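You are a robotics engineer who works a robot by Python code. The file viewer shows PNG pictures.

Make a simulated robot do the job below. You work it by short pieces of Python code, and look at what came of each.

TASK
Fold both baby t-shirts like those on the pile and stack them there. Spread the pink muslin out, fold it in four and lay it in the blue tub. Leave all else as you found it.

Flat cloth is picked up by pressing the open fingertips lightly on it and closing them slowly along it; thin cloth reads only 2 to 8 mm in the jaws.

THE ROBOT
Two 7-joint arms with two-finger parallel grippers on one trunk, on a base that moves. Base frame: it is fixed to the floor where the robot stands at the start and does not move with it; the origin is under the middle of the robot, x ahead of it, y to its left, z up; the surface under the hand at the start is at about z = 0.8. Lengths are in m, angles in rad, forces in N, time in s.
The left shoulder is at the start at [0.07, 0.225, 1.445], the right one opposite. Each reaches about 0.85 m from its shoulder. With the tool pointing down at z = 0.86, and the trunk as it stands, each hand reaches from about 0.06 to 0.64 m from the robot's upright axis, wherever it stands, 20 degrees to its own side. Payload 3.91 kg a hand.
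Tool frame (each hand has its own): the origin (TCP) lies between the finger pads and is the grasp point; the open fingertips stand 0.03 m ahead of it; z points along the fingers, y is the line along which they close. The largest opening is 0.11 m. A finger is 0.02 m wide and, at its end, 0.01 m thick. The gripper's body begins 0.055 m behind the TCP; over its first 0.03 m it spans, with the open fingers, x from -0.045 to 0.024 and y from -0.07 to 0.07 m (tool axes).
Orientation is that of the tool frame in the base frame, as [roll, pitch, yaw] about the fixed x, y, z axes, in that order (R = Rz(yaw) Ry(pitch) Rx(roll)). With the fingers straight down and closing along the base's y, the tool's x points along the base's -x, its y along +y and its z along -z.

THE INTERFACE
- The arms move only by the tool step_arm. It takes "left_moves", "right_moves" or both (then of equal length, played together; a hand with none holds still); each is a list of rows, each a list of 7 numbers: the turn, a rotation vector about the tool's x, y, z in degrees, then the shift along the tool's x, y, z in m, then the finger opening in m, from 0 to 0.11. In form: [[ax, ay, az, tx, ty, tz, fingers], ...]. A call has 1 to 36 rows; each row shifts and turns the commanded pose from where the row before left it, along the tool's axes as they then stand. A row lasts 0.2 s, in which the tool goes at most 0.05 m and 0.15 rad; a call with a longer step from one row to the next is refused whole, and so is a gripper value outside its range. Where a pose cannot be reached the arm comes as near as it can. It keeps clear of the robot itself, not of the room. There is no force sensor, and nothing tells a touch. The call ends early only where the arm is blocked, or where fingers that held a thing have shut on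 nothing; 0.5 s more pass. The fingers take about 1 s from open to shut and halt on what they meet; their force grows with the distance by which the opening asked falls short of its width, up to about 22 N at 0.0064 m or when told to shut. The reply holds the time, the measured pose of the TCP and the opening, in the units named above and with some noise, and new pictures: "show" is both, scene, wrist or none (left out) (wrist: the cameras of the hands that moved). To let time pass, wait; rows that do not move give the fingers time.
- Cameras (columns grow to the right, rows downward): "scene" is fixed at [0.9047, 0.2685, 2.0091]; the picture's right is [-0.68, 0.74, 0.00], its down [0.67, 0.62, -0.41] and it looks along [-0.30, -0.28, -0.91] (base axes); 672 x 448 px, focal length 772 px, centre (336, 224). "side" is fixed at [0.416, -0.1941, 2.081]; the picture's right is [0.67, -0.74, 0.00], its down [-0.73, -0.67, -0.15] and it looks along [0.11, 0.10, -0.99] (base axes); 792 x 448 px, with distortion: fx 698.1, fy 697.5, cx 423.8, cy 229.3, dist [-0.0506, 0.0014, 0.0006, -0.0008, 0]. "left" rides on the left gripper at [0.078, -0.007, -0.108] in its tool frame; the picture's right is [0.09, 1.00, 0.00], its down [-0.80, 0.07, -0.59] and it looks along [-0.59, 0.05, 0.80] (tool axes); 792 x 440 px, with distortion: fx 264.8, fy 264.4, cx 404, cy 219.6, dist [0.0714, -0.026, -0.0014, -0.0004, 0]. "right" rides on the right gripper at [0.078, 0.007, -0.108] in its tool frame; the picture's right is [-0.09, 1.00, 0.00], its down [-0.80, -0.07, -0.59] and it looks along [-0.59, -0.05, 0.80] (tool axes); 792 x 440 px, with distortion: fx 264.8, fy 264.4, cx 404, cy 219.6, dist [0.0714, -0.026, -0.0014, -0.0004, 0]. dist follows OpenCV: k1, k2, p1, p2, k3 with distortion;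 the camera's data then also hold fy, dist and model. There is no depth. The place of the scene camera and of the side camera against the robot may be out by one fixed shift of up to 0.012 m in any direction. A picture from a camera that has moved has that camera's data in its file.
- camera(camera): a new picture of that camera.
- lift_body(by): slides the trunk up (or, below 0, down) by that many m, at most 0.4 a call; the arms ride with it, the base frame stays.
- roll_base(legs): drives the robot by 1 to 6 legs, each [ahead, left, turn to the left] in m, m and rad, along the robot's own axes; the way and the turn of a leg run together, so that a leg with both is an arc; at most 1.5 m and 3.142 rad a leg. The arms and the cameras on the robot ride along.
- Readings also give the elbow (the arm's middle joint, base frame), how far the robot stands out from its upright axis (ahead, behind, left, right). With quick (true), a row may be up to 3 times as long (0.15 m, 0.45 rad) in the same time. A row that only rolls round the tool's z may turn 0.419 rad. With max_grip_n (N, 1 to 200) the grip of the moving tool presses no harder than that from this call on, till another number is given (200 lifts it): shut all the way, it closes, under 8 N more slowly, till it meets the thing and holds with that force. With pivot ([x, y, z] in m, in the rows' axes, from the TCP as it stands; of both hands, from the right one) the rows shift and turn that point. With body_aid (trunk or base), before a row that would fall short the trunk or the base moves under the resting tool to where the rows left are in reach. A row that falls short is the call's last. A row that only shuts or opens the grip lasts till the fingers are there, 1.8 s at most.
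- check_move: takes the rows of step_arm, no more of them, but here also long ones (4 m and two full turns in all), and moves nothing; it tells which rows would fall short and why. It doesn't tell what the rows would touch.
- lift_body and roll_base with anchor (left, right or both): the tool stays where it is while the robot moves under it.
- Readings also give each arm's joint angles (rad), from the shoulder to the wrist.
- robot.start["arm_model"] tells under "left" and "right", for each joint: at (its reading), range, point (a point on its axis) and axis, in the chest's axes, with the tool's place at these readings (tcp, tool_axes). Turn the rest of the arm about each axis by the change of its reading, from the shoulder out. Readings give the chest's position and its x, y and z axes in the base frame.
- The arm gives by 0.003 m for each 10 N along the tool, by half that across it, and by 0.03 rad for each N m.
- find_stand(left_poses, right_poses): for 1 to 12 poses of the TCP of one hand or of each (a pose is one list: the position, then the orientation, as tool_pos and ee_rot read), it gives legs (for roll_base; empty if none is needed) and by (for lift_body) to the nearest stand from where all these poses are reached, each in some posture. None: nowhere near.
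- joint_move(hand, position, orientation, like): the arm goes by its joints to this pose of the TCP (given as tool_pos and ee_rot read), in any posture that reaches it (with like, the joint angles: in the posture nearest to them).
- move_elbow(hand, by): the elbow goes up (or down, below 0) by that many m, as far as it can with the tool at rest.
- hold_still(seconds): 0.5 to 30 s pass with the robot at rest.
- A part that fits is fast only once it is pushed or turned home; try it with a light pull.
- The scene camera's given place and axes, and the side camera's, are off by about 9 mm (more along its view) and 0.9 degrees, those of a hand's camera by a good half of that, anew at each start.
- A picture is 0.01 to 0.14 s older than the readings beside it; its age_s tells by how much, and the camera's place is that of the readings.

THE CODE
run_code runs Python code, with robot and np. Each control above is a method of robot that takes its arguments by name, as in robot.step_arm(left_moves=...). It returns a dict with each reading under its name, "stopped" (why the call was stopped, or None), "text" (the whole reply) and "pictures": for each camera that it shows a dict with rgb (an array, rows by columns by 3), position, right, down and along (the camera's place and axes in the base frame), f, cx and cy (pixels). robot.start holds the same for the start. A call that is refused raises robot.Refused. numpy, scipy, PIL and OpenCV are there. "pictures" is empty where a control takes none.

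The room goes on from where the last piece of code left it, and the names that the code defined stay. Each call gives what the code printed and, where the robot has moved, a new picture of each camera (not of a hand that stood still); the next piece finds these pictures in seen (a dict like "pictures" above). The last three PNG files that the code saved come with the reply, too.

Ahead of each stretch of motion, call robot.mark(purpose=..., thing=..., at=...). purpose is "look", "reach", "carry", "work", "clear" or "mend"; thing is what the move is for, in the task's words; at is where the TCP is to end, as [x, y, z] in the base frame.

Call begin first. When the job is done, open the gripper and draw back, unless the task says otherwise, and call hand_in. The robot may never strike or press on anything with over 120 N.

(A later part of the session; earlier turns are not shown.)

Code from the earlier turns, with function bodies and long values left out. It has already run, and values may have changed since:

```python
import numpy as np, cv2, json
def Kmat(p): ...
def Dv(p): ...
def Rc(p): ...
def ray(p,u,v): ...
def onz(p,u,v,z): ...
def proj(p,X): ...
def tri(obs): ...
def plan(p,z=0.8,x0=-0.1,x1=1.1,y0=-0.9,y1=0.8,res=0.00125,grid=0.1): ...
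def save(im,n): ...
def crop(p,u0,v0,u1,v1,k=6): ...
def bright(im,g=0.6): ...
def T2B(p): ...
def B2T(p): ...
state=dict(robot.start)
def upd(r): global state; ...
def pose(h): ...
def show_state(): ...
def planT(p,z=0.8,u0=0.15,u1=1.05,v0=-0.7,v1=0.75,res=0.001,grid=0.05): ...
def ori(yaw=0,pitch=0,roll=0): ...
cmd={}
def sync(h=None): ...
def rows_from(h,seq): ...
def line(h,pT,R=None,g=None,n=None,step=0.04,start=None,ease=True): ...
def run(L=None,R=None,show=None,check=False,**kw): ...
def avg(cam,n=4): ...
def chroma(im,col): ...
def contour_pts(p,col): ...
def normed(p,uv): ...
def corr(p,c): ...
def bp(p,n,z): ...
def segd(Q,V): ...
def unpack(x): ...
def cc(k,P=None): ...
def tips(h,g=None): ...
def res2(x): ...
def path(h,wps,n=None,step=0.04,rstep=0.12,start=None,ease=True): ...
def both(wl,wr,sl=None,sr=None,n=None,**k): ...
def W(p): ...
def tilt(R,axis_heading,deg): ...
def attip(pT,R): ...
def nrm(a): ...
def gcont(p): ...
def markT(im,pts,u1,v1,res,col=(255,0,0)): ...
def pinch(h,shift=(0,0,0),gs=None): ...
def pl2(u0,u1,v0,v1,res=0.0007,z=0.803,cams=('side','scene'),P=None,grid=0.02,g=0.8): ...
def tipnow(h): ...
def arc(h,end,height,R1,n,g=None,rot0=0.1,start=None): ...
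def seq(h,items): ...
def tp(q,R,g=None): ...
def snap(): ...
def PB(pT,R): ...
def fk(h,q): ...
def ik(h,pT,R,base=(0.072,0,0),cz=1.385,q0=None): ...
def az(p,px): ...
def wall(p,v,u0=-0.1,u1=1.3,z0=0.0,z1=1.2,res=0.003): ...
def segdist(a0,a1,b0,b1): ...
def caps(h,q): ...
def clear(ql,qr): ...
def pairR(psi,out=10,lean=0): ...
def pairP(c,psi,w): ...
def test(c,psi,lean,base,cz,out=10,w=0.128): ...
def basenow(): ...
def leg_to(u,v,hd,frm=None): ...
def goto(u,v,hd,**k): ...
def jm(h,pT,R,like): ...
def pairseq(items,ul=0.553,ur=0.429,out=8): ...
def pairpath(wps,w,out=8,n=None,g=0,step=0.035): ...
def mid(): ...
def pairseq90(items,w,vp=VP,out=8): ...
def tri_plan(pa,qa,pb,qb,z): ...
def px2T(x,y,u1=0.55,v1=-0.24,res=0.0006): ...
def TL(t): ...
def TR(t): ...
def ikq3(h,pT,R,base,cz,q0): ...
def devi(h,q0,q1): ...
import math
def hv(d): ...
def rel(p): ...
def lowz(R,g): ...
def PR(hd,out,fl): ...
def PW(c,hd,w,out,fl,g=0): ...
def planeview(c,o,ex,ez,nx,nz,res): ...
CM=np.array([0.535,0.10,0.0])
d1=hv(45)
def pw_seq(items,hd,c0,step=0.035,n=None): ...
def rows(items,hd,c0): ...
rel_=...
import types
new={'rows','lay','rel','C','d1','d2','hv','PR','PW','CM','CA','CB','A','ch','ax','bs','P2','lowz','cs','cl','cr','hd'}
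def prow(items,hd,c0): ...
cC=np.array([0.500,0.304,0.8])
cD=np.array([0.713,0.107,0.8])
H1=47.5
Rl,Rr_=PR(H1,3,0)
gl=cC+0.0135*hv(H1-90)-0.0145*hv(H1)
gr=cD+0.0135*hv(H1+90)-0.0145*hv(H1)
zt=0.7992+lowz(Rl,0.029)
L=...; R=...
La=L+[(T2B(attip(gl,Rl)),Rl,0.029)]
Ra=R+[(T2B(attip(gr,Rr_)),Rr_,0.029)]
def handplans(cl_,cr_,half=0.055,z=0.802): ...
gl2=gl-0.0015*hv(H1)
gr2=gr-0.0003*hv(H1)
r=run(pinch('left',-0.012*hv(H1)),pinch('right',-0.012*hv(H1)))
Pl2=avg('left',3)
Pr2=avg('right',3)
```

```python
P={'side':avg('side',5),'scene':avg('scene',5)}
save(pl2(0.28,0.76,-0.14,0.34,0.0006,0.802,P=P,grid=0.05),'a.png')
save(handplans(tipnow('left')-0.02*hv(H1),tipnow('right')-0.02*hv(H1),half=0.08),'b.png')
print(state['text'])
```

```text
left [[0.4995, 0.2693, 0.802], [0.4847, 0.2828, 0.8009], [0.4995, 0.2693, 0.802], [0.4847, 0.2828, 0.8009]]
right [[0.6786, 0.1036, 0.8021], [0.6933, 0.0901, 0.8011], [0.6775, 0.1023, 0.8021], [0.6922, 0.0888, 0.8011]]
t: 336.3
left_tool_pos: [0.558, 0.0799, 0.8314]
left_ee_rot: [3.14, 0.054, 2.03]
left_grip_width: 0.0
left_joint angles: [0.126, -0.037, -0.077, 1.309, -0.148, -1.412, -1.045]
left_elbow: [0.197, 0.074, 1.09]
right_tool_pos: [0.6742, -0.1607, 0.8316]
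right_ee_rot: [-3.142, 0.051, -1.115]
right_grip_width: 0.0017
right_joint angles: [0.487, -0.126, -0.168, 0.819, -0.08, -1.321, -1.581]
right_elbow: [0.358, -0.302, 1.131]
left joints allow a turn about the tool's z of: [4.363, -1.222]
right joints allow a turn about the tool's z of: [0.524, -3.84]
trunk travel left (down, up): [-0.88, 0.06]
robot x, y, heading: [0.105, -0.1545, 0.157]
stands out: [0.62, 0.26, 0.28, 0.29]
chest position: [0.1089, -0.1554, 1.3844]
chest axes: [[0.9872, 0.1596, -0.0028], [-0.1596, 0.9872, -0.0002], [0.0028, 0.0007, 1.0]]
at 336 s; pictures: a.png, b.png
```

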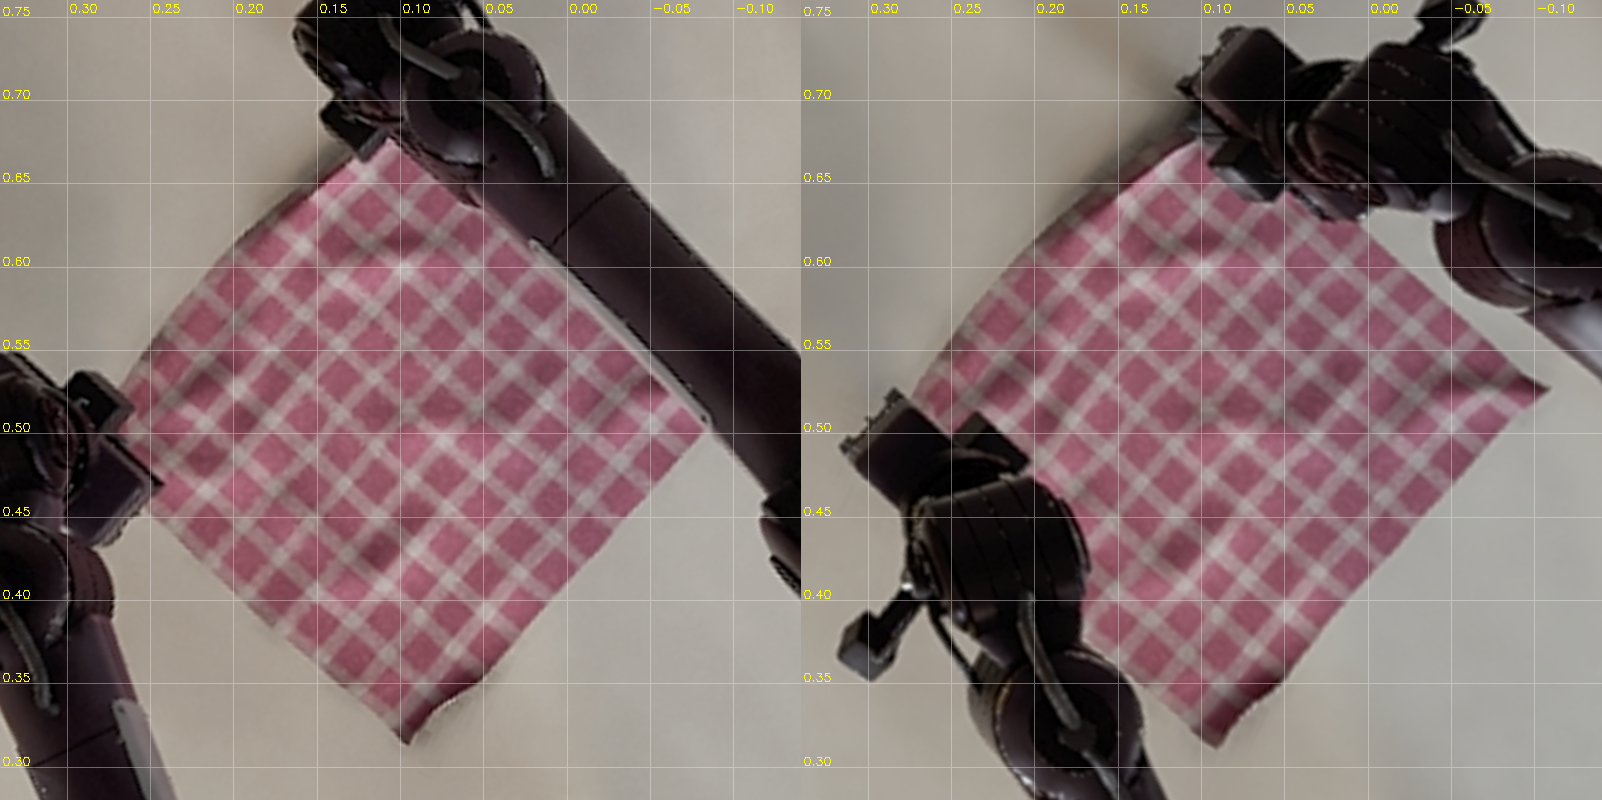

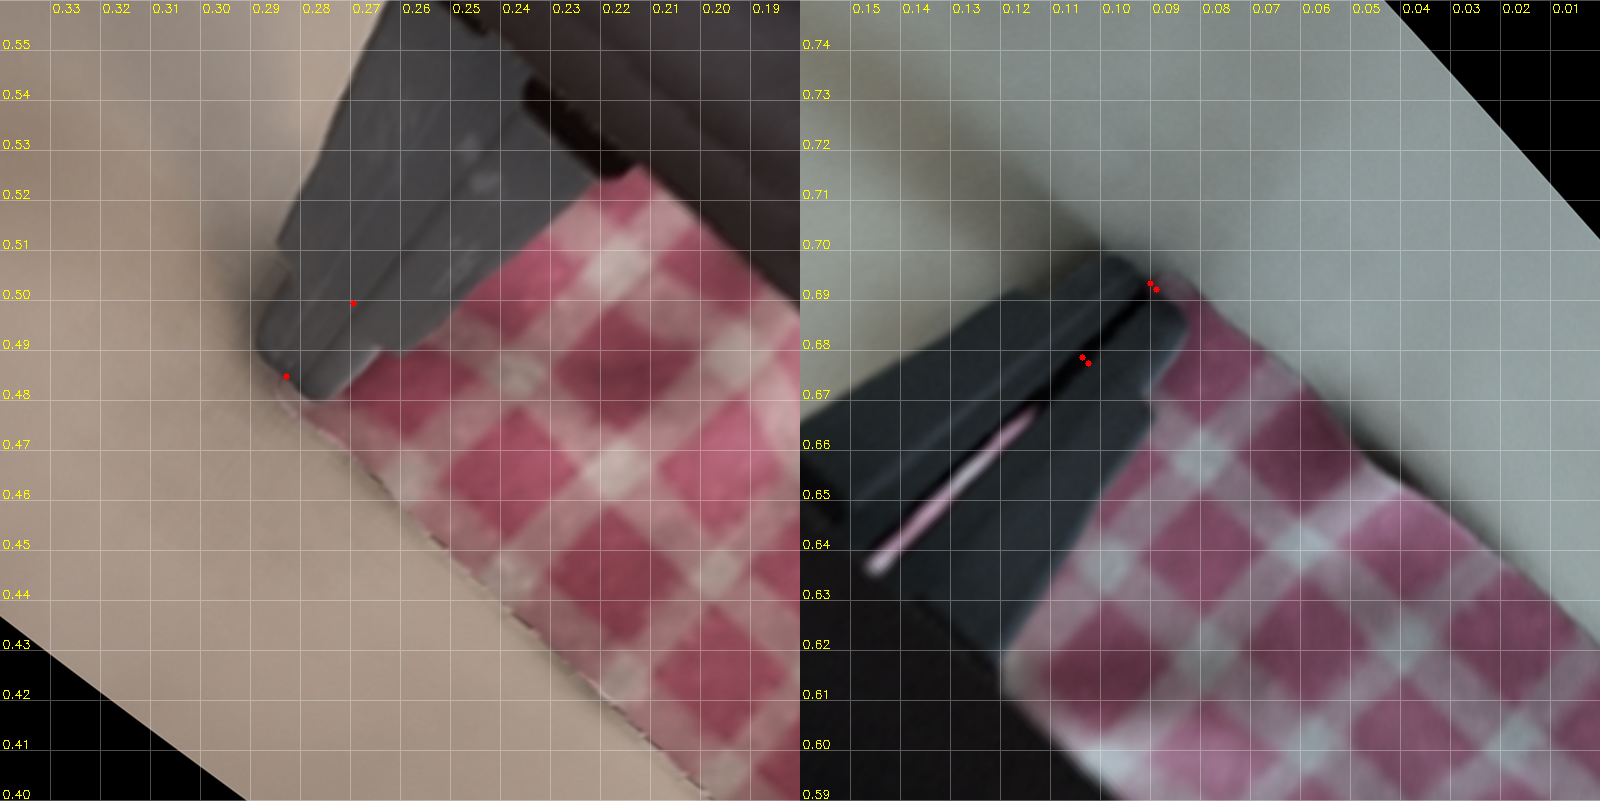

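```python
tl,tr=tipnow('left'),tipnow('right')
cen=(tl+tr)/2; cen[2]=0; WF=np.linalg.norm(tl-tr); print(cen,WF,math.degrees(math.atan2(*(tl-tr)[1::-1]))-90)
L,R=prow([(0.0,0.808,WF,3,2,0),(-0.002,0.82,WF,3,4,0)],H1,cen)
robot.mark(purpose='work',thing='pink muslin',at=W(tl+[0,0,0.05]))
r=run(L,R); show_state()
Pl2=avg('left',3); Pr2=avg('right',3)
save(np.hstack([np.array(crop(Pl2,310,110,490,260,5)),np.array(crop(Pr2,330,110,510,260,5))]),'a.png')
```

```text
[0.58798883 0.1852986  0.        ] 0.2631313824550083 47.46887950860338
left err mm [-0.3  0.6 -1.2] deg 0.1 g 0.0
right err mm [ 0.2 -0.8 -0.8] deg 0.5 g 0.0017
left T [0.4867 0.2728 0.8487] z [ 0.08  0.02 -1.  ] y [0.67 0.74 0.07] g 0.0 elbowT [0.14 0.14 1.09] [0.063, -0.005, -0.131, 1.435, -0.129, -1.408, -1.016]
right T [0.6835 0.0915 0.8491] z [ 0.    0.08 -1.  ] y [-0.68 -0.73 -0.06] g 0.0017 elbowT [ 0.42 -0.17  1.12] [0.393, -0.112, -0.162, 1.005, -0.099, -1.349, -1.578]
t 337.2 baseT [ 0.154 -0.106  0.   ] 0.529 chest z 1.3843 stopped None
at 337 s; pictures: scene, right, left, side, a.png
```

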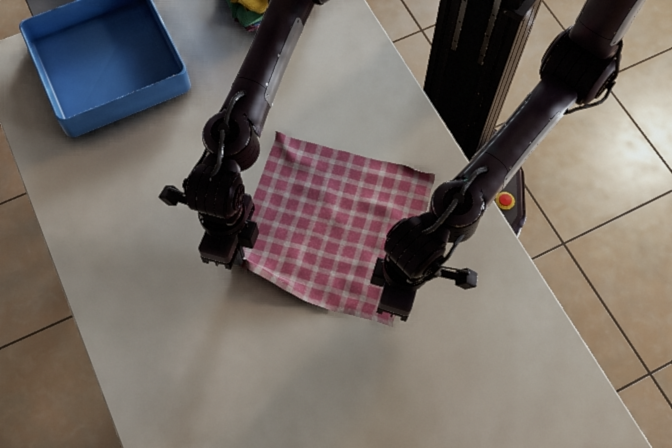

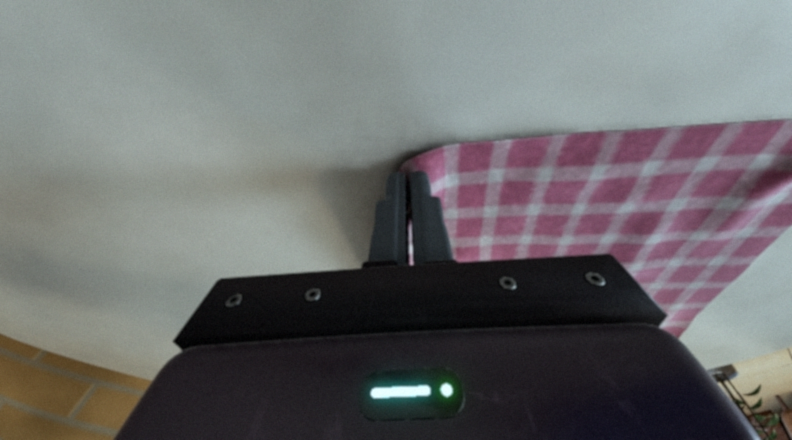

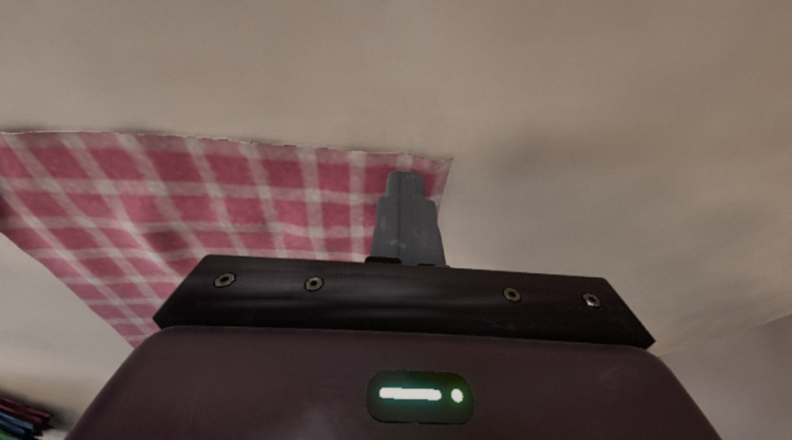

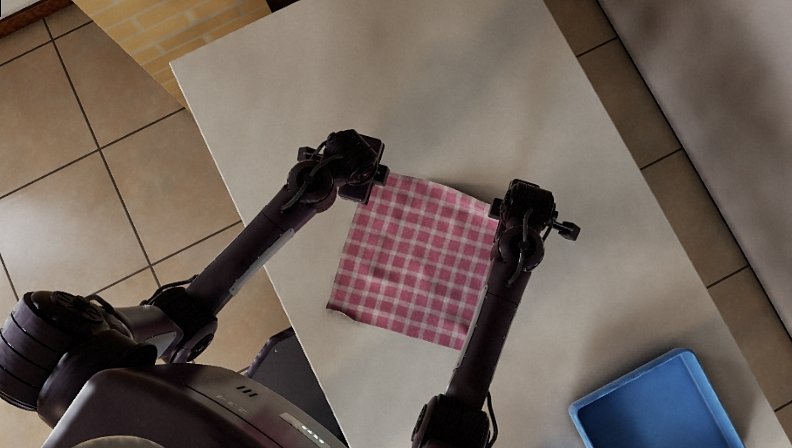

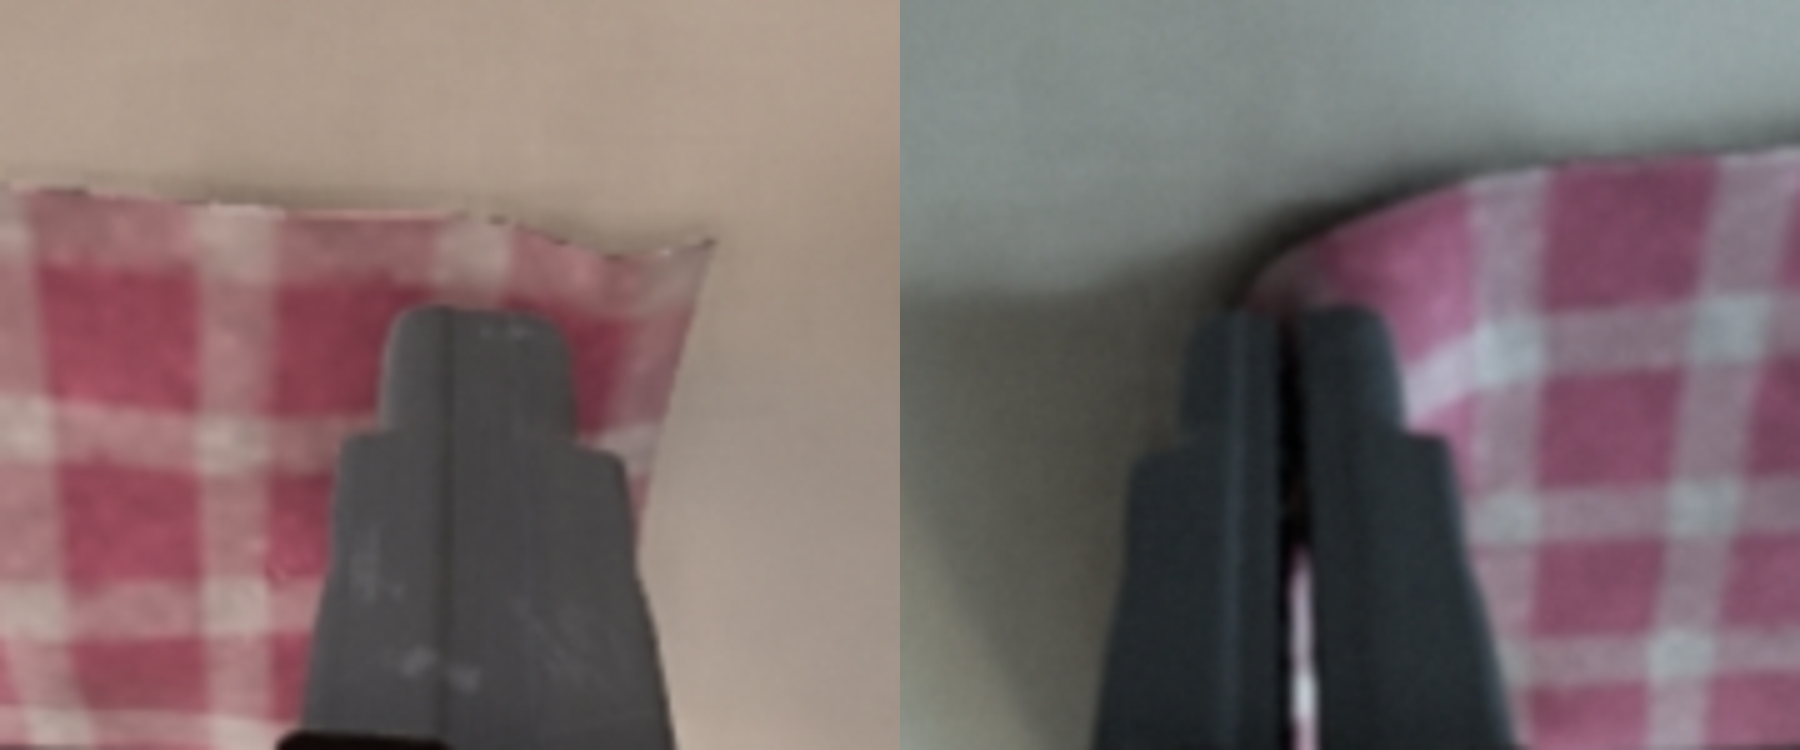

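```python
Pl2=avg('left',4); cl=cc('left',{'left':Pl2})
k=B2T(onz(cl,310+715/5,110+241/5,0.805)); k2=B2T(onz(cl,310+655/5,110+450/5,0.803)); print(k,k2, B2T(onz(cl,310+715/5,110+241/5,0.802)))
gl=np.array([k[0],k[1],0])+0.014*hv(H1-90)-0.014*hv(H1); gl[2]=zt; print(gl)
L=path('left',[tp(gl+[0,0,0.012],Rl,0.030)],n=4)+line('left',attip(gl+[0,0,0.012],Rl),Rl,0.030,n=1)[-1:]
print([round(x[2],4) for x in L])
robot.mark(purpose='mend',thing='pink muslin',at=W(gl+[0,0,0.03]))
r=run(L,None); show_state()
save(handplans(gl,tipnow('right')),'a.png')
```

```text
[0.50107005 0.30490411 0.805     ] [0.52446995 0.28220102 0.803     ] [0.50279212 0.30461453 0.802     ]
[0.50193367 0.28512396 0.79972336]
[0.0066, 0.015, 0.0234, 0.03, np.float64(0.03)]
left err mm [-0.3  0.7 -1.2] deg 0.1 g 0.0305
left T [0.5005 0.2869 0.8405] z [ 0.04 -0.03 -1.  ] y [ 0.67  0.74 -0.  ] g 0.0305 elbowT [0.17 0.15 1.09] [0.164, -0.037, -0.068, 1.293, -0.155, -1.435, -1.045]
right T [0.6835 0.0921 0.8495] z [ 0.    0.08 -1.  ] y [-0.68 -0.73 -0.06] g 0.0017 elbowT [ 0.42 -0.17  1.12] [0.389, -0.112, -0.164, 1.012, -0.099, -1.353, -1.578]
t 339.1 baseT [ 0.154 -0.106  0.   ] 0.529 chest z 1.3843 stopped None
left [[0.4987, 0.2679, 0.8111], [0.4839, 0.2813, 0.81], [0.5193, 0.2904, 0.811], [0.5045, 0.3039, 0.81]]
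right [[0.6768, 0.102, 0.8202], [0.6915, 0.0885, 0.8191], [0.6756, 0.1007, 0.8201], [0.6904, 0.0872, 0.819]]
at 339 s; pictures: scene, left, side, a.png
```

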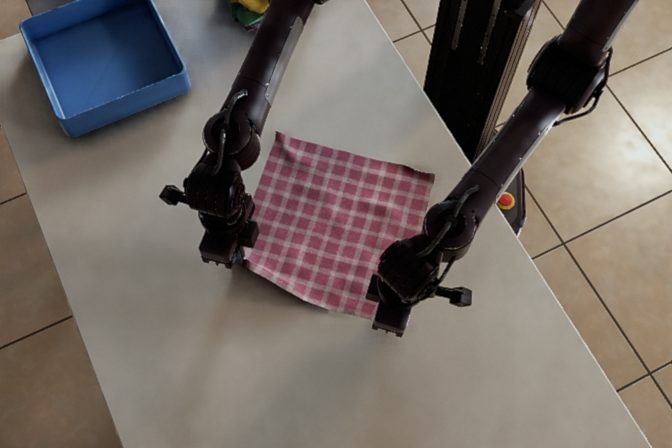

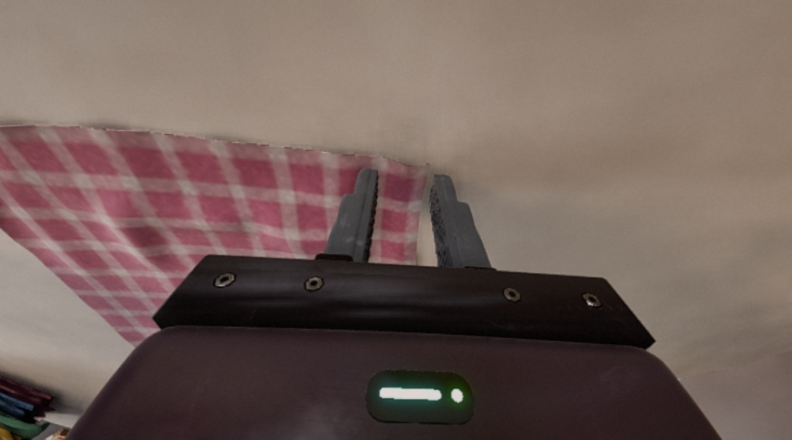

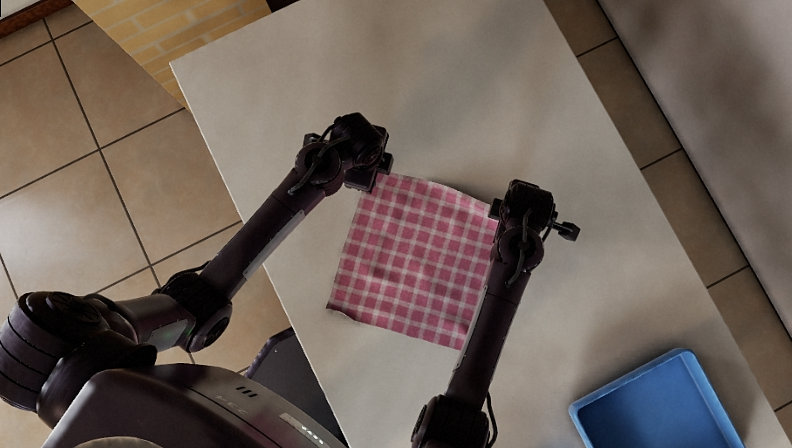

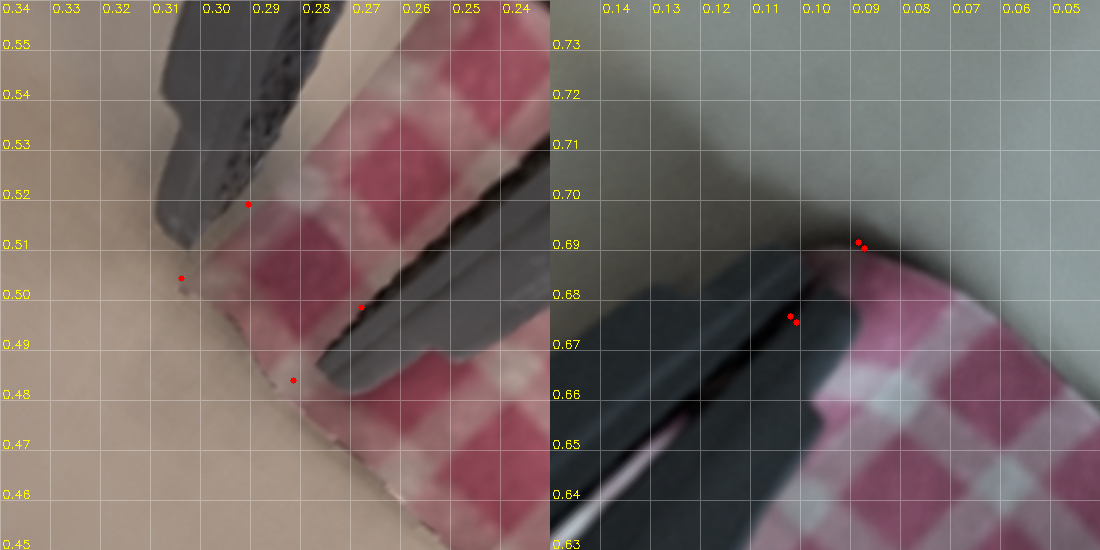

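```python
gl2=gl-0.0045*hv(H1)+0.003*hv(H1-90)+np.array([0,0,-0.0003])
r=run(line('left',attip(gl2,Rl),Rl,0.030,n=2),None)
print(state['left_grip_width'],np.round([B2T(x) for x in tips('left')],4))
pp=pinch('left',-0.012*hv(H1)); print([round(x[2],4) for x in pp])
if state['left_grip_width']>0.027:
    r=run(pp,None); show_state()
Pl2=avg('left',3)
save(crop(Pl2,310,110,490,260,5),'a.png')
```

```text
left err mm [-0.7  1.5  1.9] deg 0.3 g 0.0305
0.0305 [[0.4975 0.2634 0.8018]
 [0.4828 0.2769 0.8008]
 [0.5181 0.2859 0.8019]
 [0.5033 0.2994 0.8009]]
[np.float64(0.024), np.float64(0.018), np.float64(0.012), 0, 0, 0]
left err mm [1.  1.4 2. ] deg 0.3 g 0.0036
left T [0.4929 0.2734 0.8314] z [ 0.04 -0.03 -1.  ] y [0.67 0.74 0.  ] g 0.0036 elbowT [0.16 0.14 1.09] [0.126, -0.037, -0.089, 1.309, -0.148, -1.414, -1.028]
right T [0.6836 0.092  0.8497] z [ 0.    0.08 -1.  ] y [-0.68 -0.73 -0.06] g 0.0017 elbowT [ 0.42 -0.17  1.12] [0.391, -0.112, -0.164, 1.011, -0.099, -1.353, -1.578]
t 341.7 baseT [ 0.154 -0.106  0.   ] 0.529 chest z 1.3844 stopped None
at 342 s; pictures: scene, left, side, a.png
```

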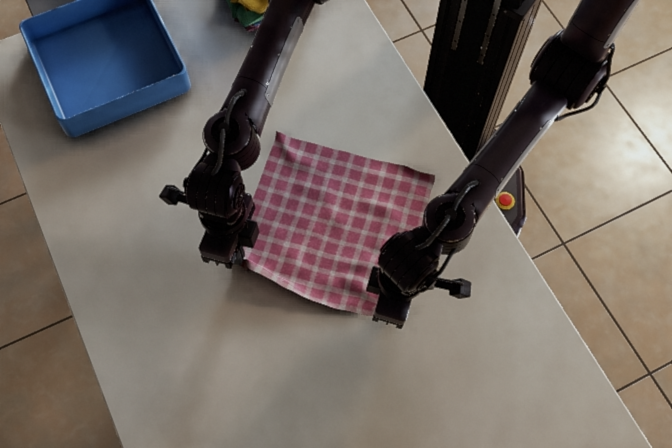

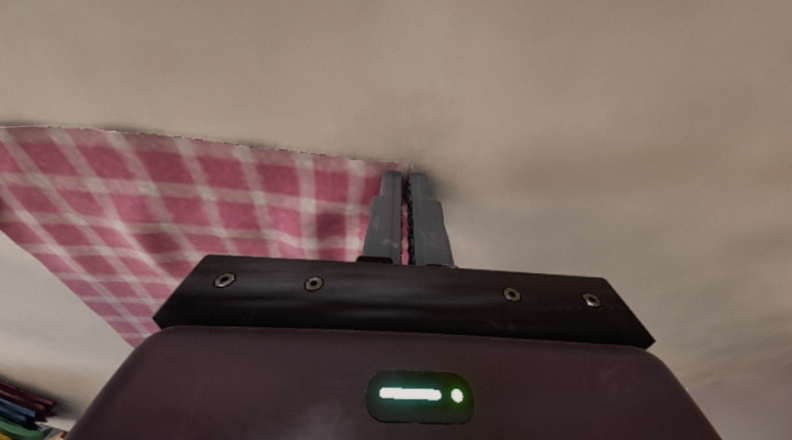

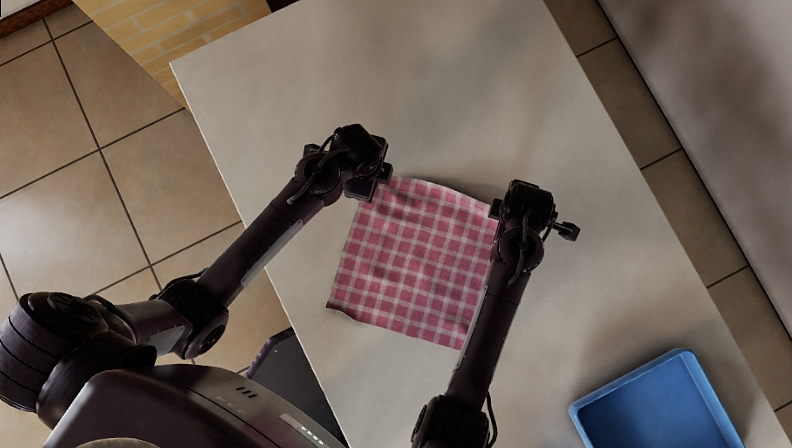

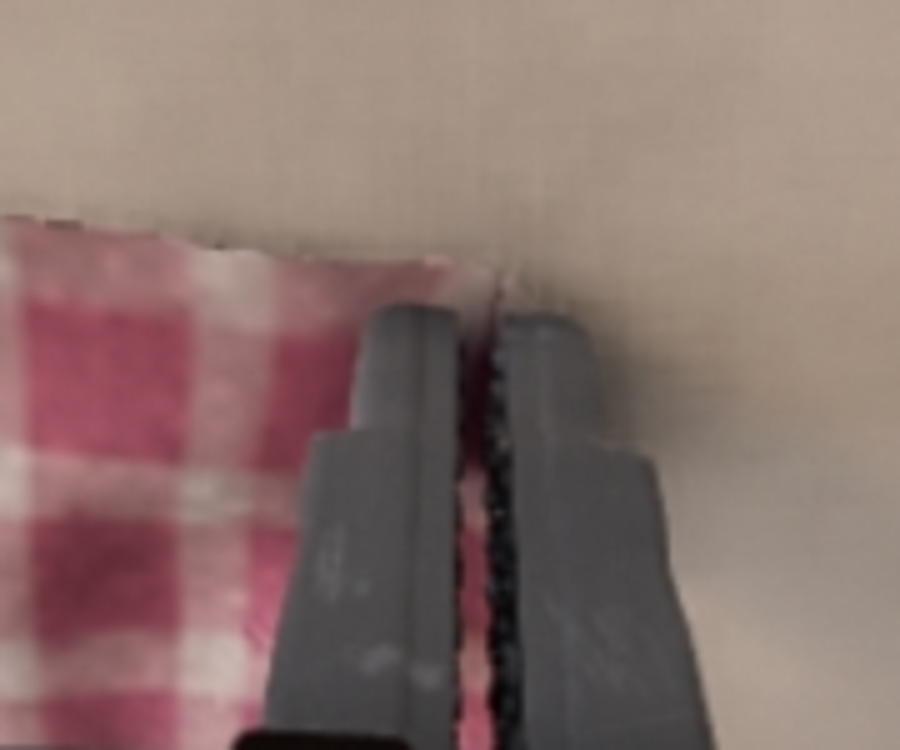

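```python
tl0,tr0=tipnow('left'),tipnow('right'); print(tl0,tr0)
tl1=np.array([0.3427,0.1056,0.0]); tr1=np.array([0.5326,-0.0775,0.0])
def foldrows(tl0,tr0,tl1,tr1,hd0,hd1,prof,out=3):
    L=[];R=[]
    for (f,z,fl,g) in prof:
        Rl_,Rr2=PR(hd0+(hd1-hd0)*min(max(f,0),1),out,fl)
        for lst,a,b,Rq in ((L,tl0,tl1,Rl_),(R,tr0,tr1,Rr2)):
            q=a+(b-a)*f; q=np.array([q[0],q[1],z]); lst.append((T2B(attip(q,Rq)),Rq,g))
    return L,R
prof=[(0.0,0.815,3,0),(0.03,0.832,5,0),(0.09,0.850,8,0),(0.18,0.866,11,0),(0.29,0.877,14,0),(0.41,0.882,17,0),(0.53,0.880,20,0),(0.65,0.872,22,0),(0.76,0.859,24,0),(0.85,0.844,25,0),(0.91,0.831,26,0),(0.95,0.822,26,0)]
L,R=foldrows(tl0,tr0,tl1,tr1,H1,46.5,prof)
R[0]=(cmd['right'][0],cmd['right'][1],0)
r=run(L,R,check=True)
if 'short' not in r['text']:
    robot.mark(purpose='work',thing='pink muslin',at=W(tl1+[0,0,0.845]))
    r=run(L,R); show_state()
    P={'side':avg('side',4),'scene':avg('scene',4)}
    save(pl2(0.28,0.68,-0.14,0.26,0.0005,0.804,P=P,grid=0.02),'a.png')
    save(handplans(tl1,tr1,half=0.07,z=0.803),'b.png')
```

```text
[0.49299826 0.27093212 0.79942336] [0.68363805 0.09493955 0.82      ]
every row is in reach
left err mm [-0.6  0.3 -0.9] deg 0.2 g 0.0
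right err mm [-0.2 -0.6 -0.6] deg 0.2 g 0.0017
left T [0.3395 0.1057 0.848 ] z [ 0.34  0.28 -0.9 ] y [0.62 0.65 0.44] g 0.0 elbowT [0.06 0.28 1.14] [0.187, 0.634, -1.611, 1.876, 0.885, -1.199, -0.541]
right T [ 0.532  -0.0801  0.8483] z [ 0.26  0.35 -0.9 ] y [-0.62 -0.65 -0.44] g 0.0017 elbowT [ 0.19 -0.33  1.12] [-0.593, -0.031, -0.002, 1.92, -0.246, -0.89, -1.662]
t 344.5 baseT [ 0.154 -0.106  0.   ] 0.529 chest z 1.3849 stopped None
left [[0.3567, 0.1072, 0.8215], [0.3425, 0.1213, 0.8206], [0.3567, 0.1072, 0.8215], [0.3425, 0.1213, 0.8206]]
right [[0.533, -0.0623, 0.8222], [0.5479, -0.0757, 0.8213], [0.532, -0.0634, 0.8214], [0.5468, -0.0768, 0.8205]]
at 345 s; pictures: scene, right, left, side, a.png, b.png
```

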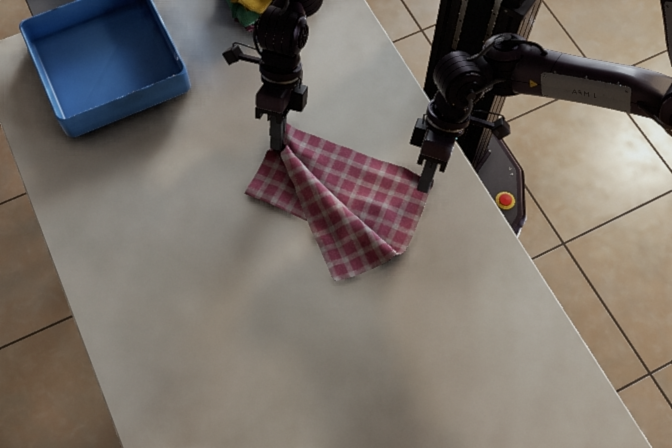

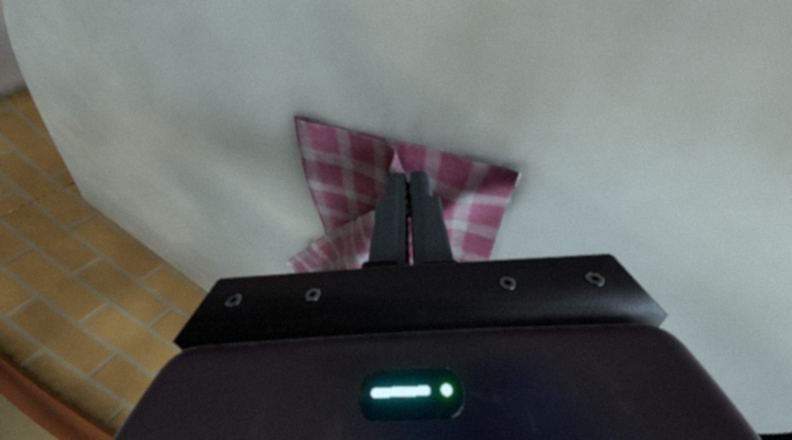

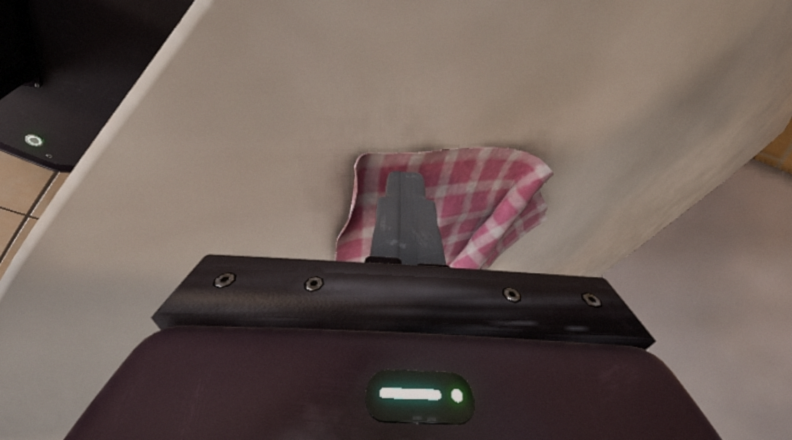

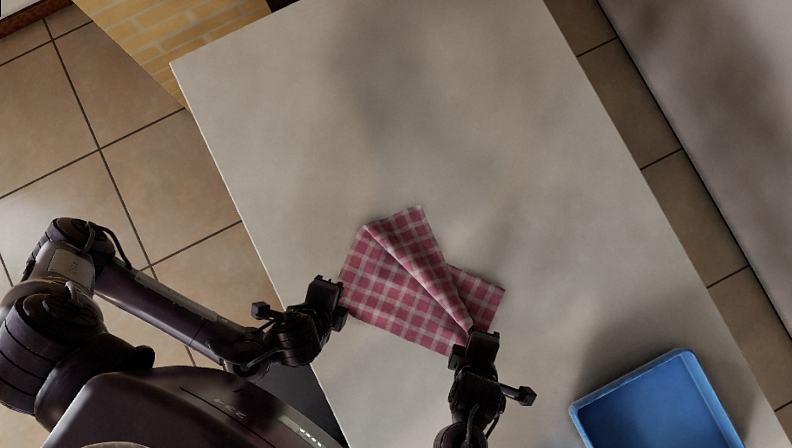

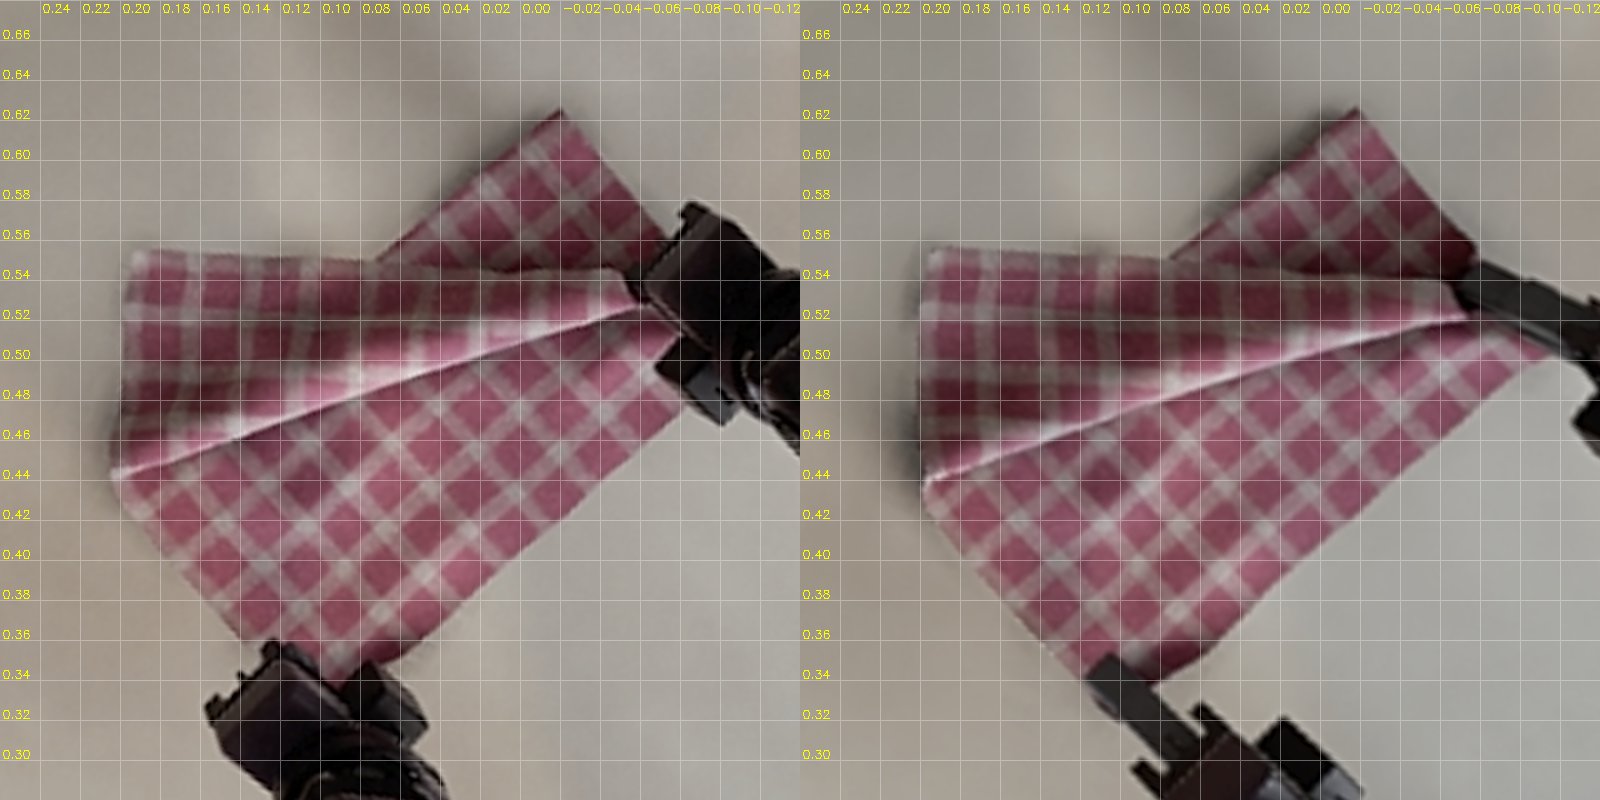

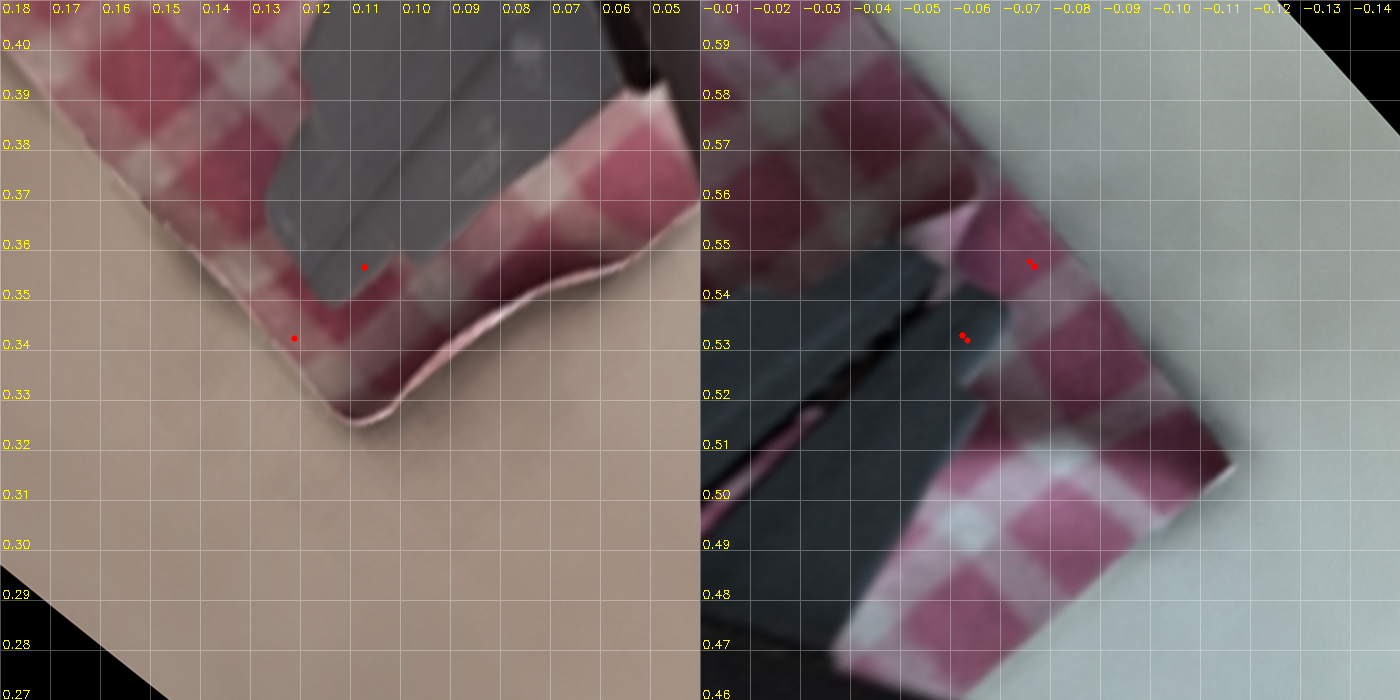

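```python
cC=np.array([0.556,0.1955,0.8]); HC=-2
Rl=tilt(ori(HC-90),HC-90,8)
gl=cC+0.016*hv(HC-90)-(0.006+0.018)*hv(HC); gl[2]=0.799+lowz(Rl,0.036)
L=path('left',[tp(np.array([0.38,0.13,0.855]),PR(35,4,16)[0],0.012),tp(np.array([0.48,0.17,0.86]),PR(8,7,4)[0],0.036),tp(gl+[0,0,0.018],Rl,0.036)],step=0.04)
r=run(L+[(T2B(attip(gl,Rl)),Rl,0.036)],None,check=True)
if 'short' not in r['text']:
    robot.mark(purpose='mend',thing='pink muslin',at=W(gl+[0,0,0.03]))
    r=run(L,None); show_state()
    save(handplans(gl,tipnow('right'),half=0.06),'a.png')
```

```text
every row is in reach
left err mm [-0.1  0.9 -1. ] deg 0.3 g 0.036
left T [0.5315 0.1855 0.8471] z [-0.01 -0.14 -0.99] y [ 1.   -0.03 -0.  ] g 0.036 elbowT [0.2  0.15 1.1 ] [0.265, -0.086, -0.155, 1.152, -0.784, -1.443, -1.185]
right T [ 0.5323 -0.0799  0.8487] z [ 0.26  0.35 -0.9 ] y [-0.62 -0.65 -0.44] g 0.0017 elbowT [ 0.19 -0.33  1.13] [-0.599, -0.031, -0.003, 1.923, -0.243, -0.89, -1.662]
t 347.3 baseT [ 0.154 -0.106  0.   ] 0.529 chest z 1.3853 stopped None
left [[0.5131, 0.1718, 0.8189], [0.5137, 0.1916, 0.816], [0.549, 0.1707, 0.8188], [0.5497, 0.1905, 0.816]]
right [[0.5332, -0.0621, 0.8226], [0.548, -0.0755, 0.8216], [0.5322, -0.0632, 0.8218], [0.547, -0.0766, 0.8209]]
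at 347 s; pictures: scene, left, side, a.png
```

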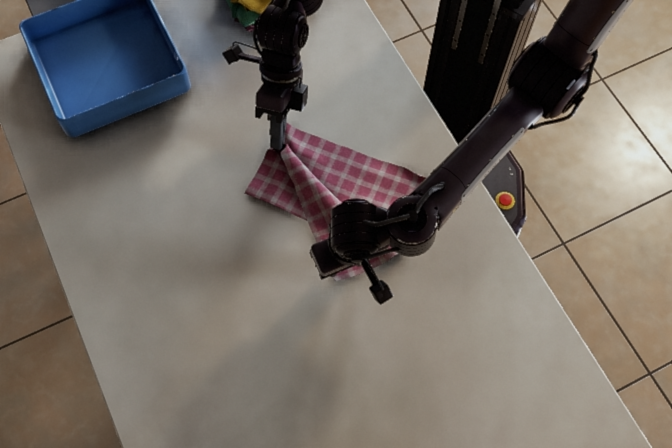

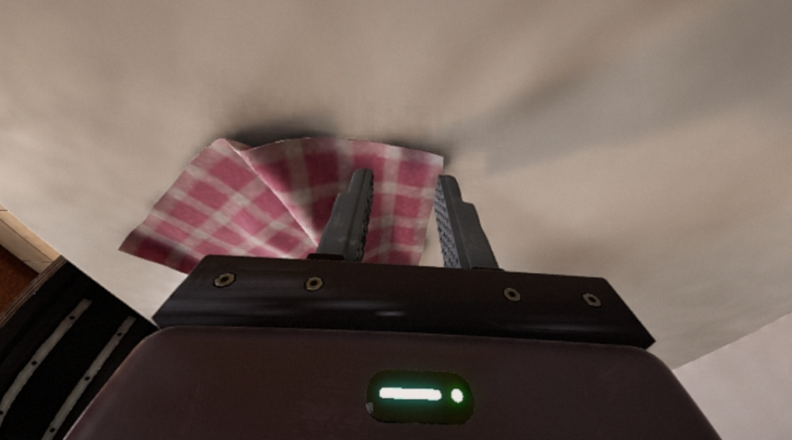

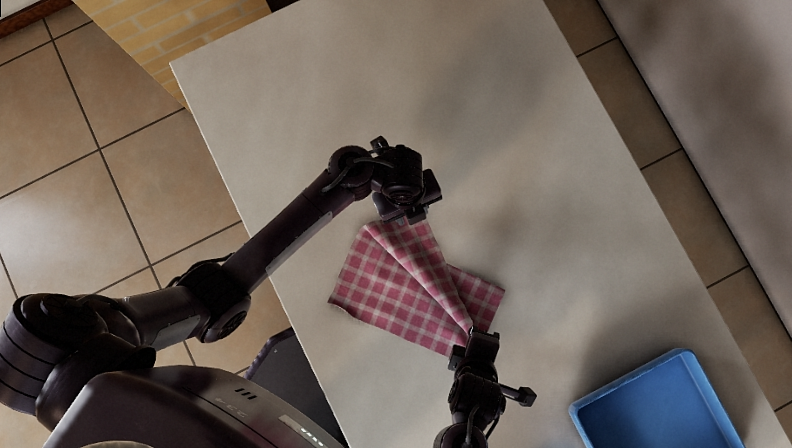

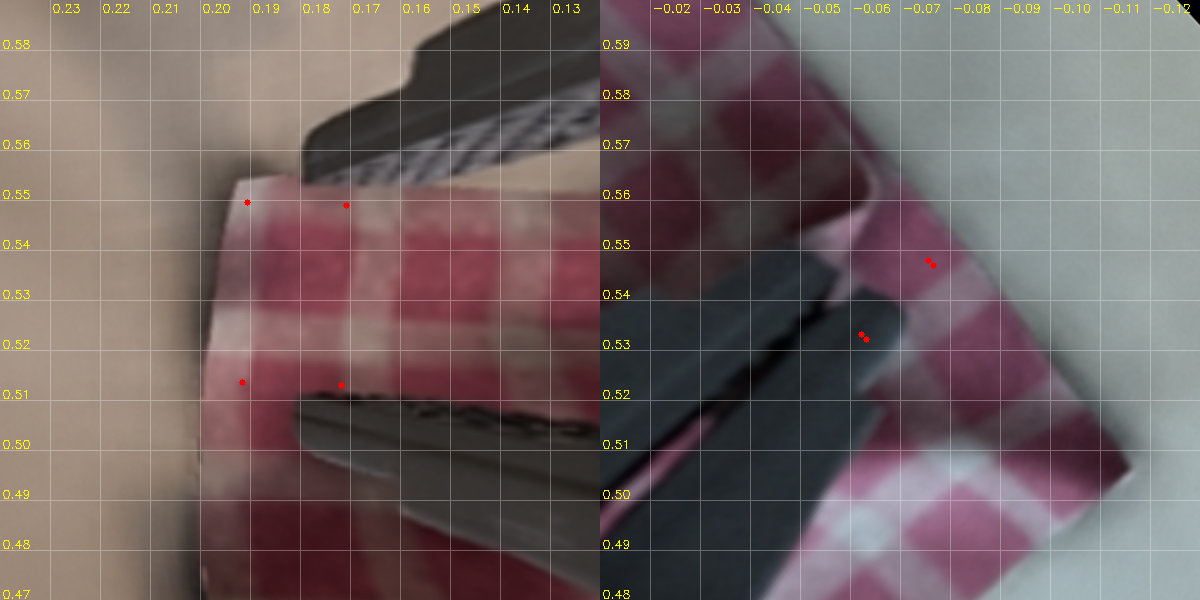

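```python
gl2=gl+np.array([-0.0015,-0.004,0])
r=run(line('left',attip(gl2,Rl),Rl,0.036,n=3),None)
print(state['left_grip_width'],np.round([B2T(x) for x in tips('left')],4))
if state['left_grip_width']>0.033:
    pp=pinch('left',-0.006*hv(HC),gs=[0.031,0.026,0.021,0.016,0.012,0,0,0]); print([round(x[2],4) for x in pp])
    r=run(pp,None); show_state()
    a=crop(avg('left',3),310,110,490,260,5)
    if state['left_grip_width']>0.001:
        t=tipnow('left')
        r=run(path('left',[tp(t+[-0.006,-0.002,0.025],Rl,0)],n=3),None); print(state['left_grip_width'])
    b=crop(avg('left',3),310,110,490,260,5)
    save(np.hstack([np.array(a),np.array(b)]),'a.png')
```

```text
left err mm [-0.5  1.4  1.7] deg 0.3 g 0.036
0.036 [[0.5112 0.1684 0.8034]
 [0.5118 0.1882 0.8007]
 [0.5472 0.1673 0.8035]
 [0.5478 0.1871 0.8007]]
[0.031, 0.026, 0.021, 0.016, 0.012, 0, 0, 0]
left err mm [1.4 0.7 1.8] deg 0.3 g 0.0024
left T [0.5255 0.1815 0.8319] z [-0.   -0.14 -0.99] y [ 1.   -0.04  0.  ] g 0.0024 elbowT [0.19 0.15 1.1 ] [0.258, -0.056, -0.206, 1.127, -0.757, -1.386, -1.18]
right T [ 0.5322 -0.0803  0.8489] z [ 0.26  0.35 -0.9 ] y [-0.62 -0.65 -0.44] g 0.0017 elbowT [ 0.19 -0.33  1.13] [-0.597, -0.031, -0.003, 1.923, -0.243, -0.89, -1.662]
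t 350.9 baseT [ 0.154 -0.106  0.   ] 0.529 chest z 1.3853 stopped None
left err mm [-1.4  0.6 -1. ] deg 0.1 g 0.0024
0.0024
at 352 s; pictures: scene, left, side, a.png
```

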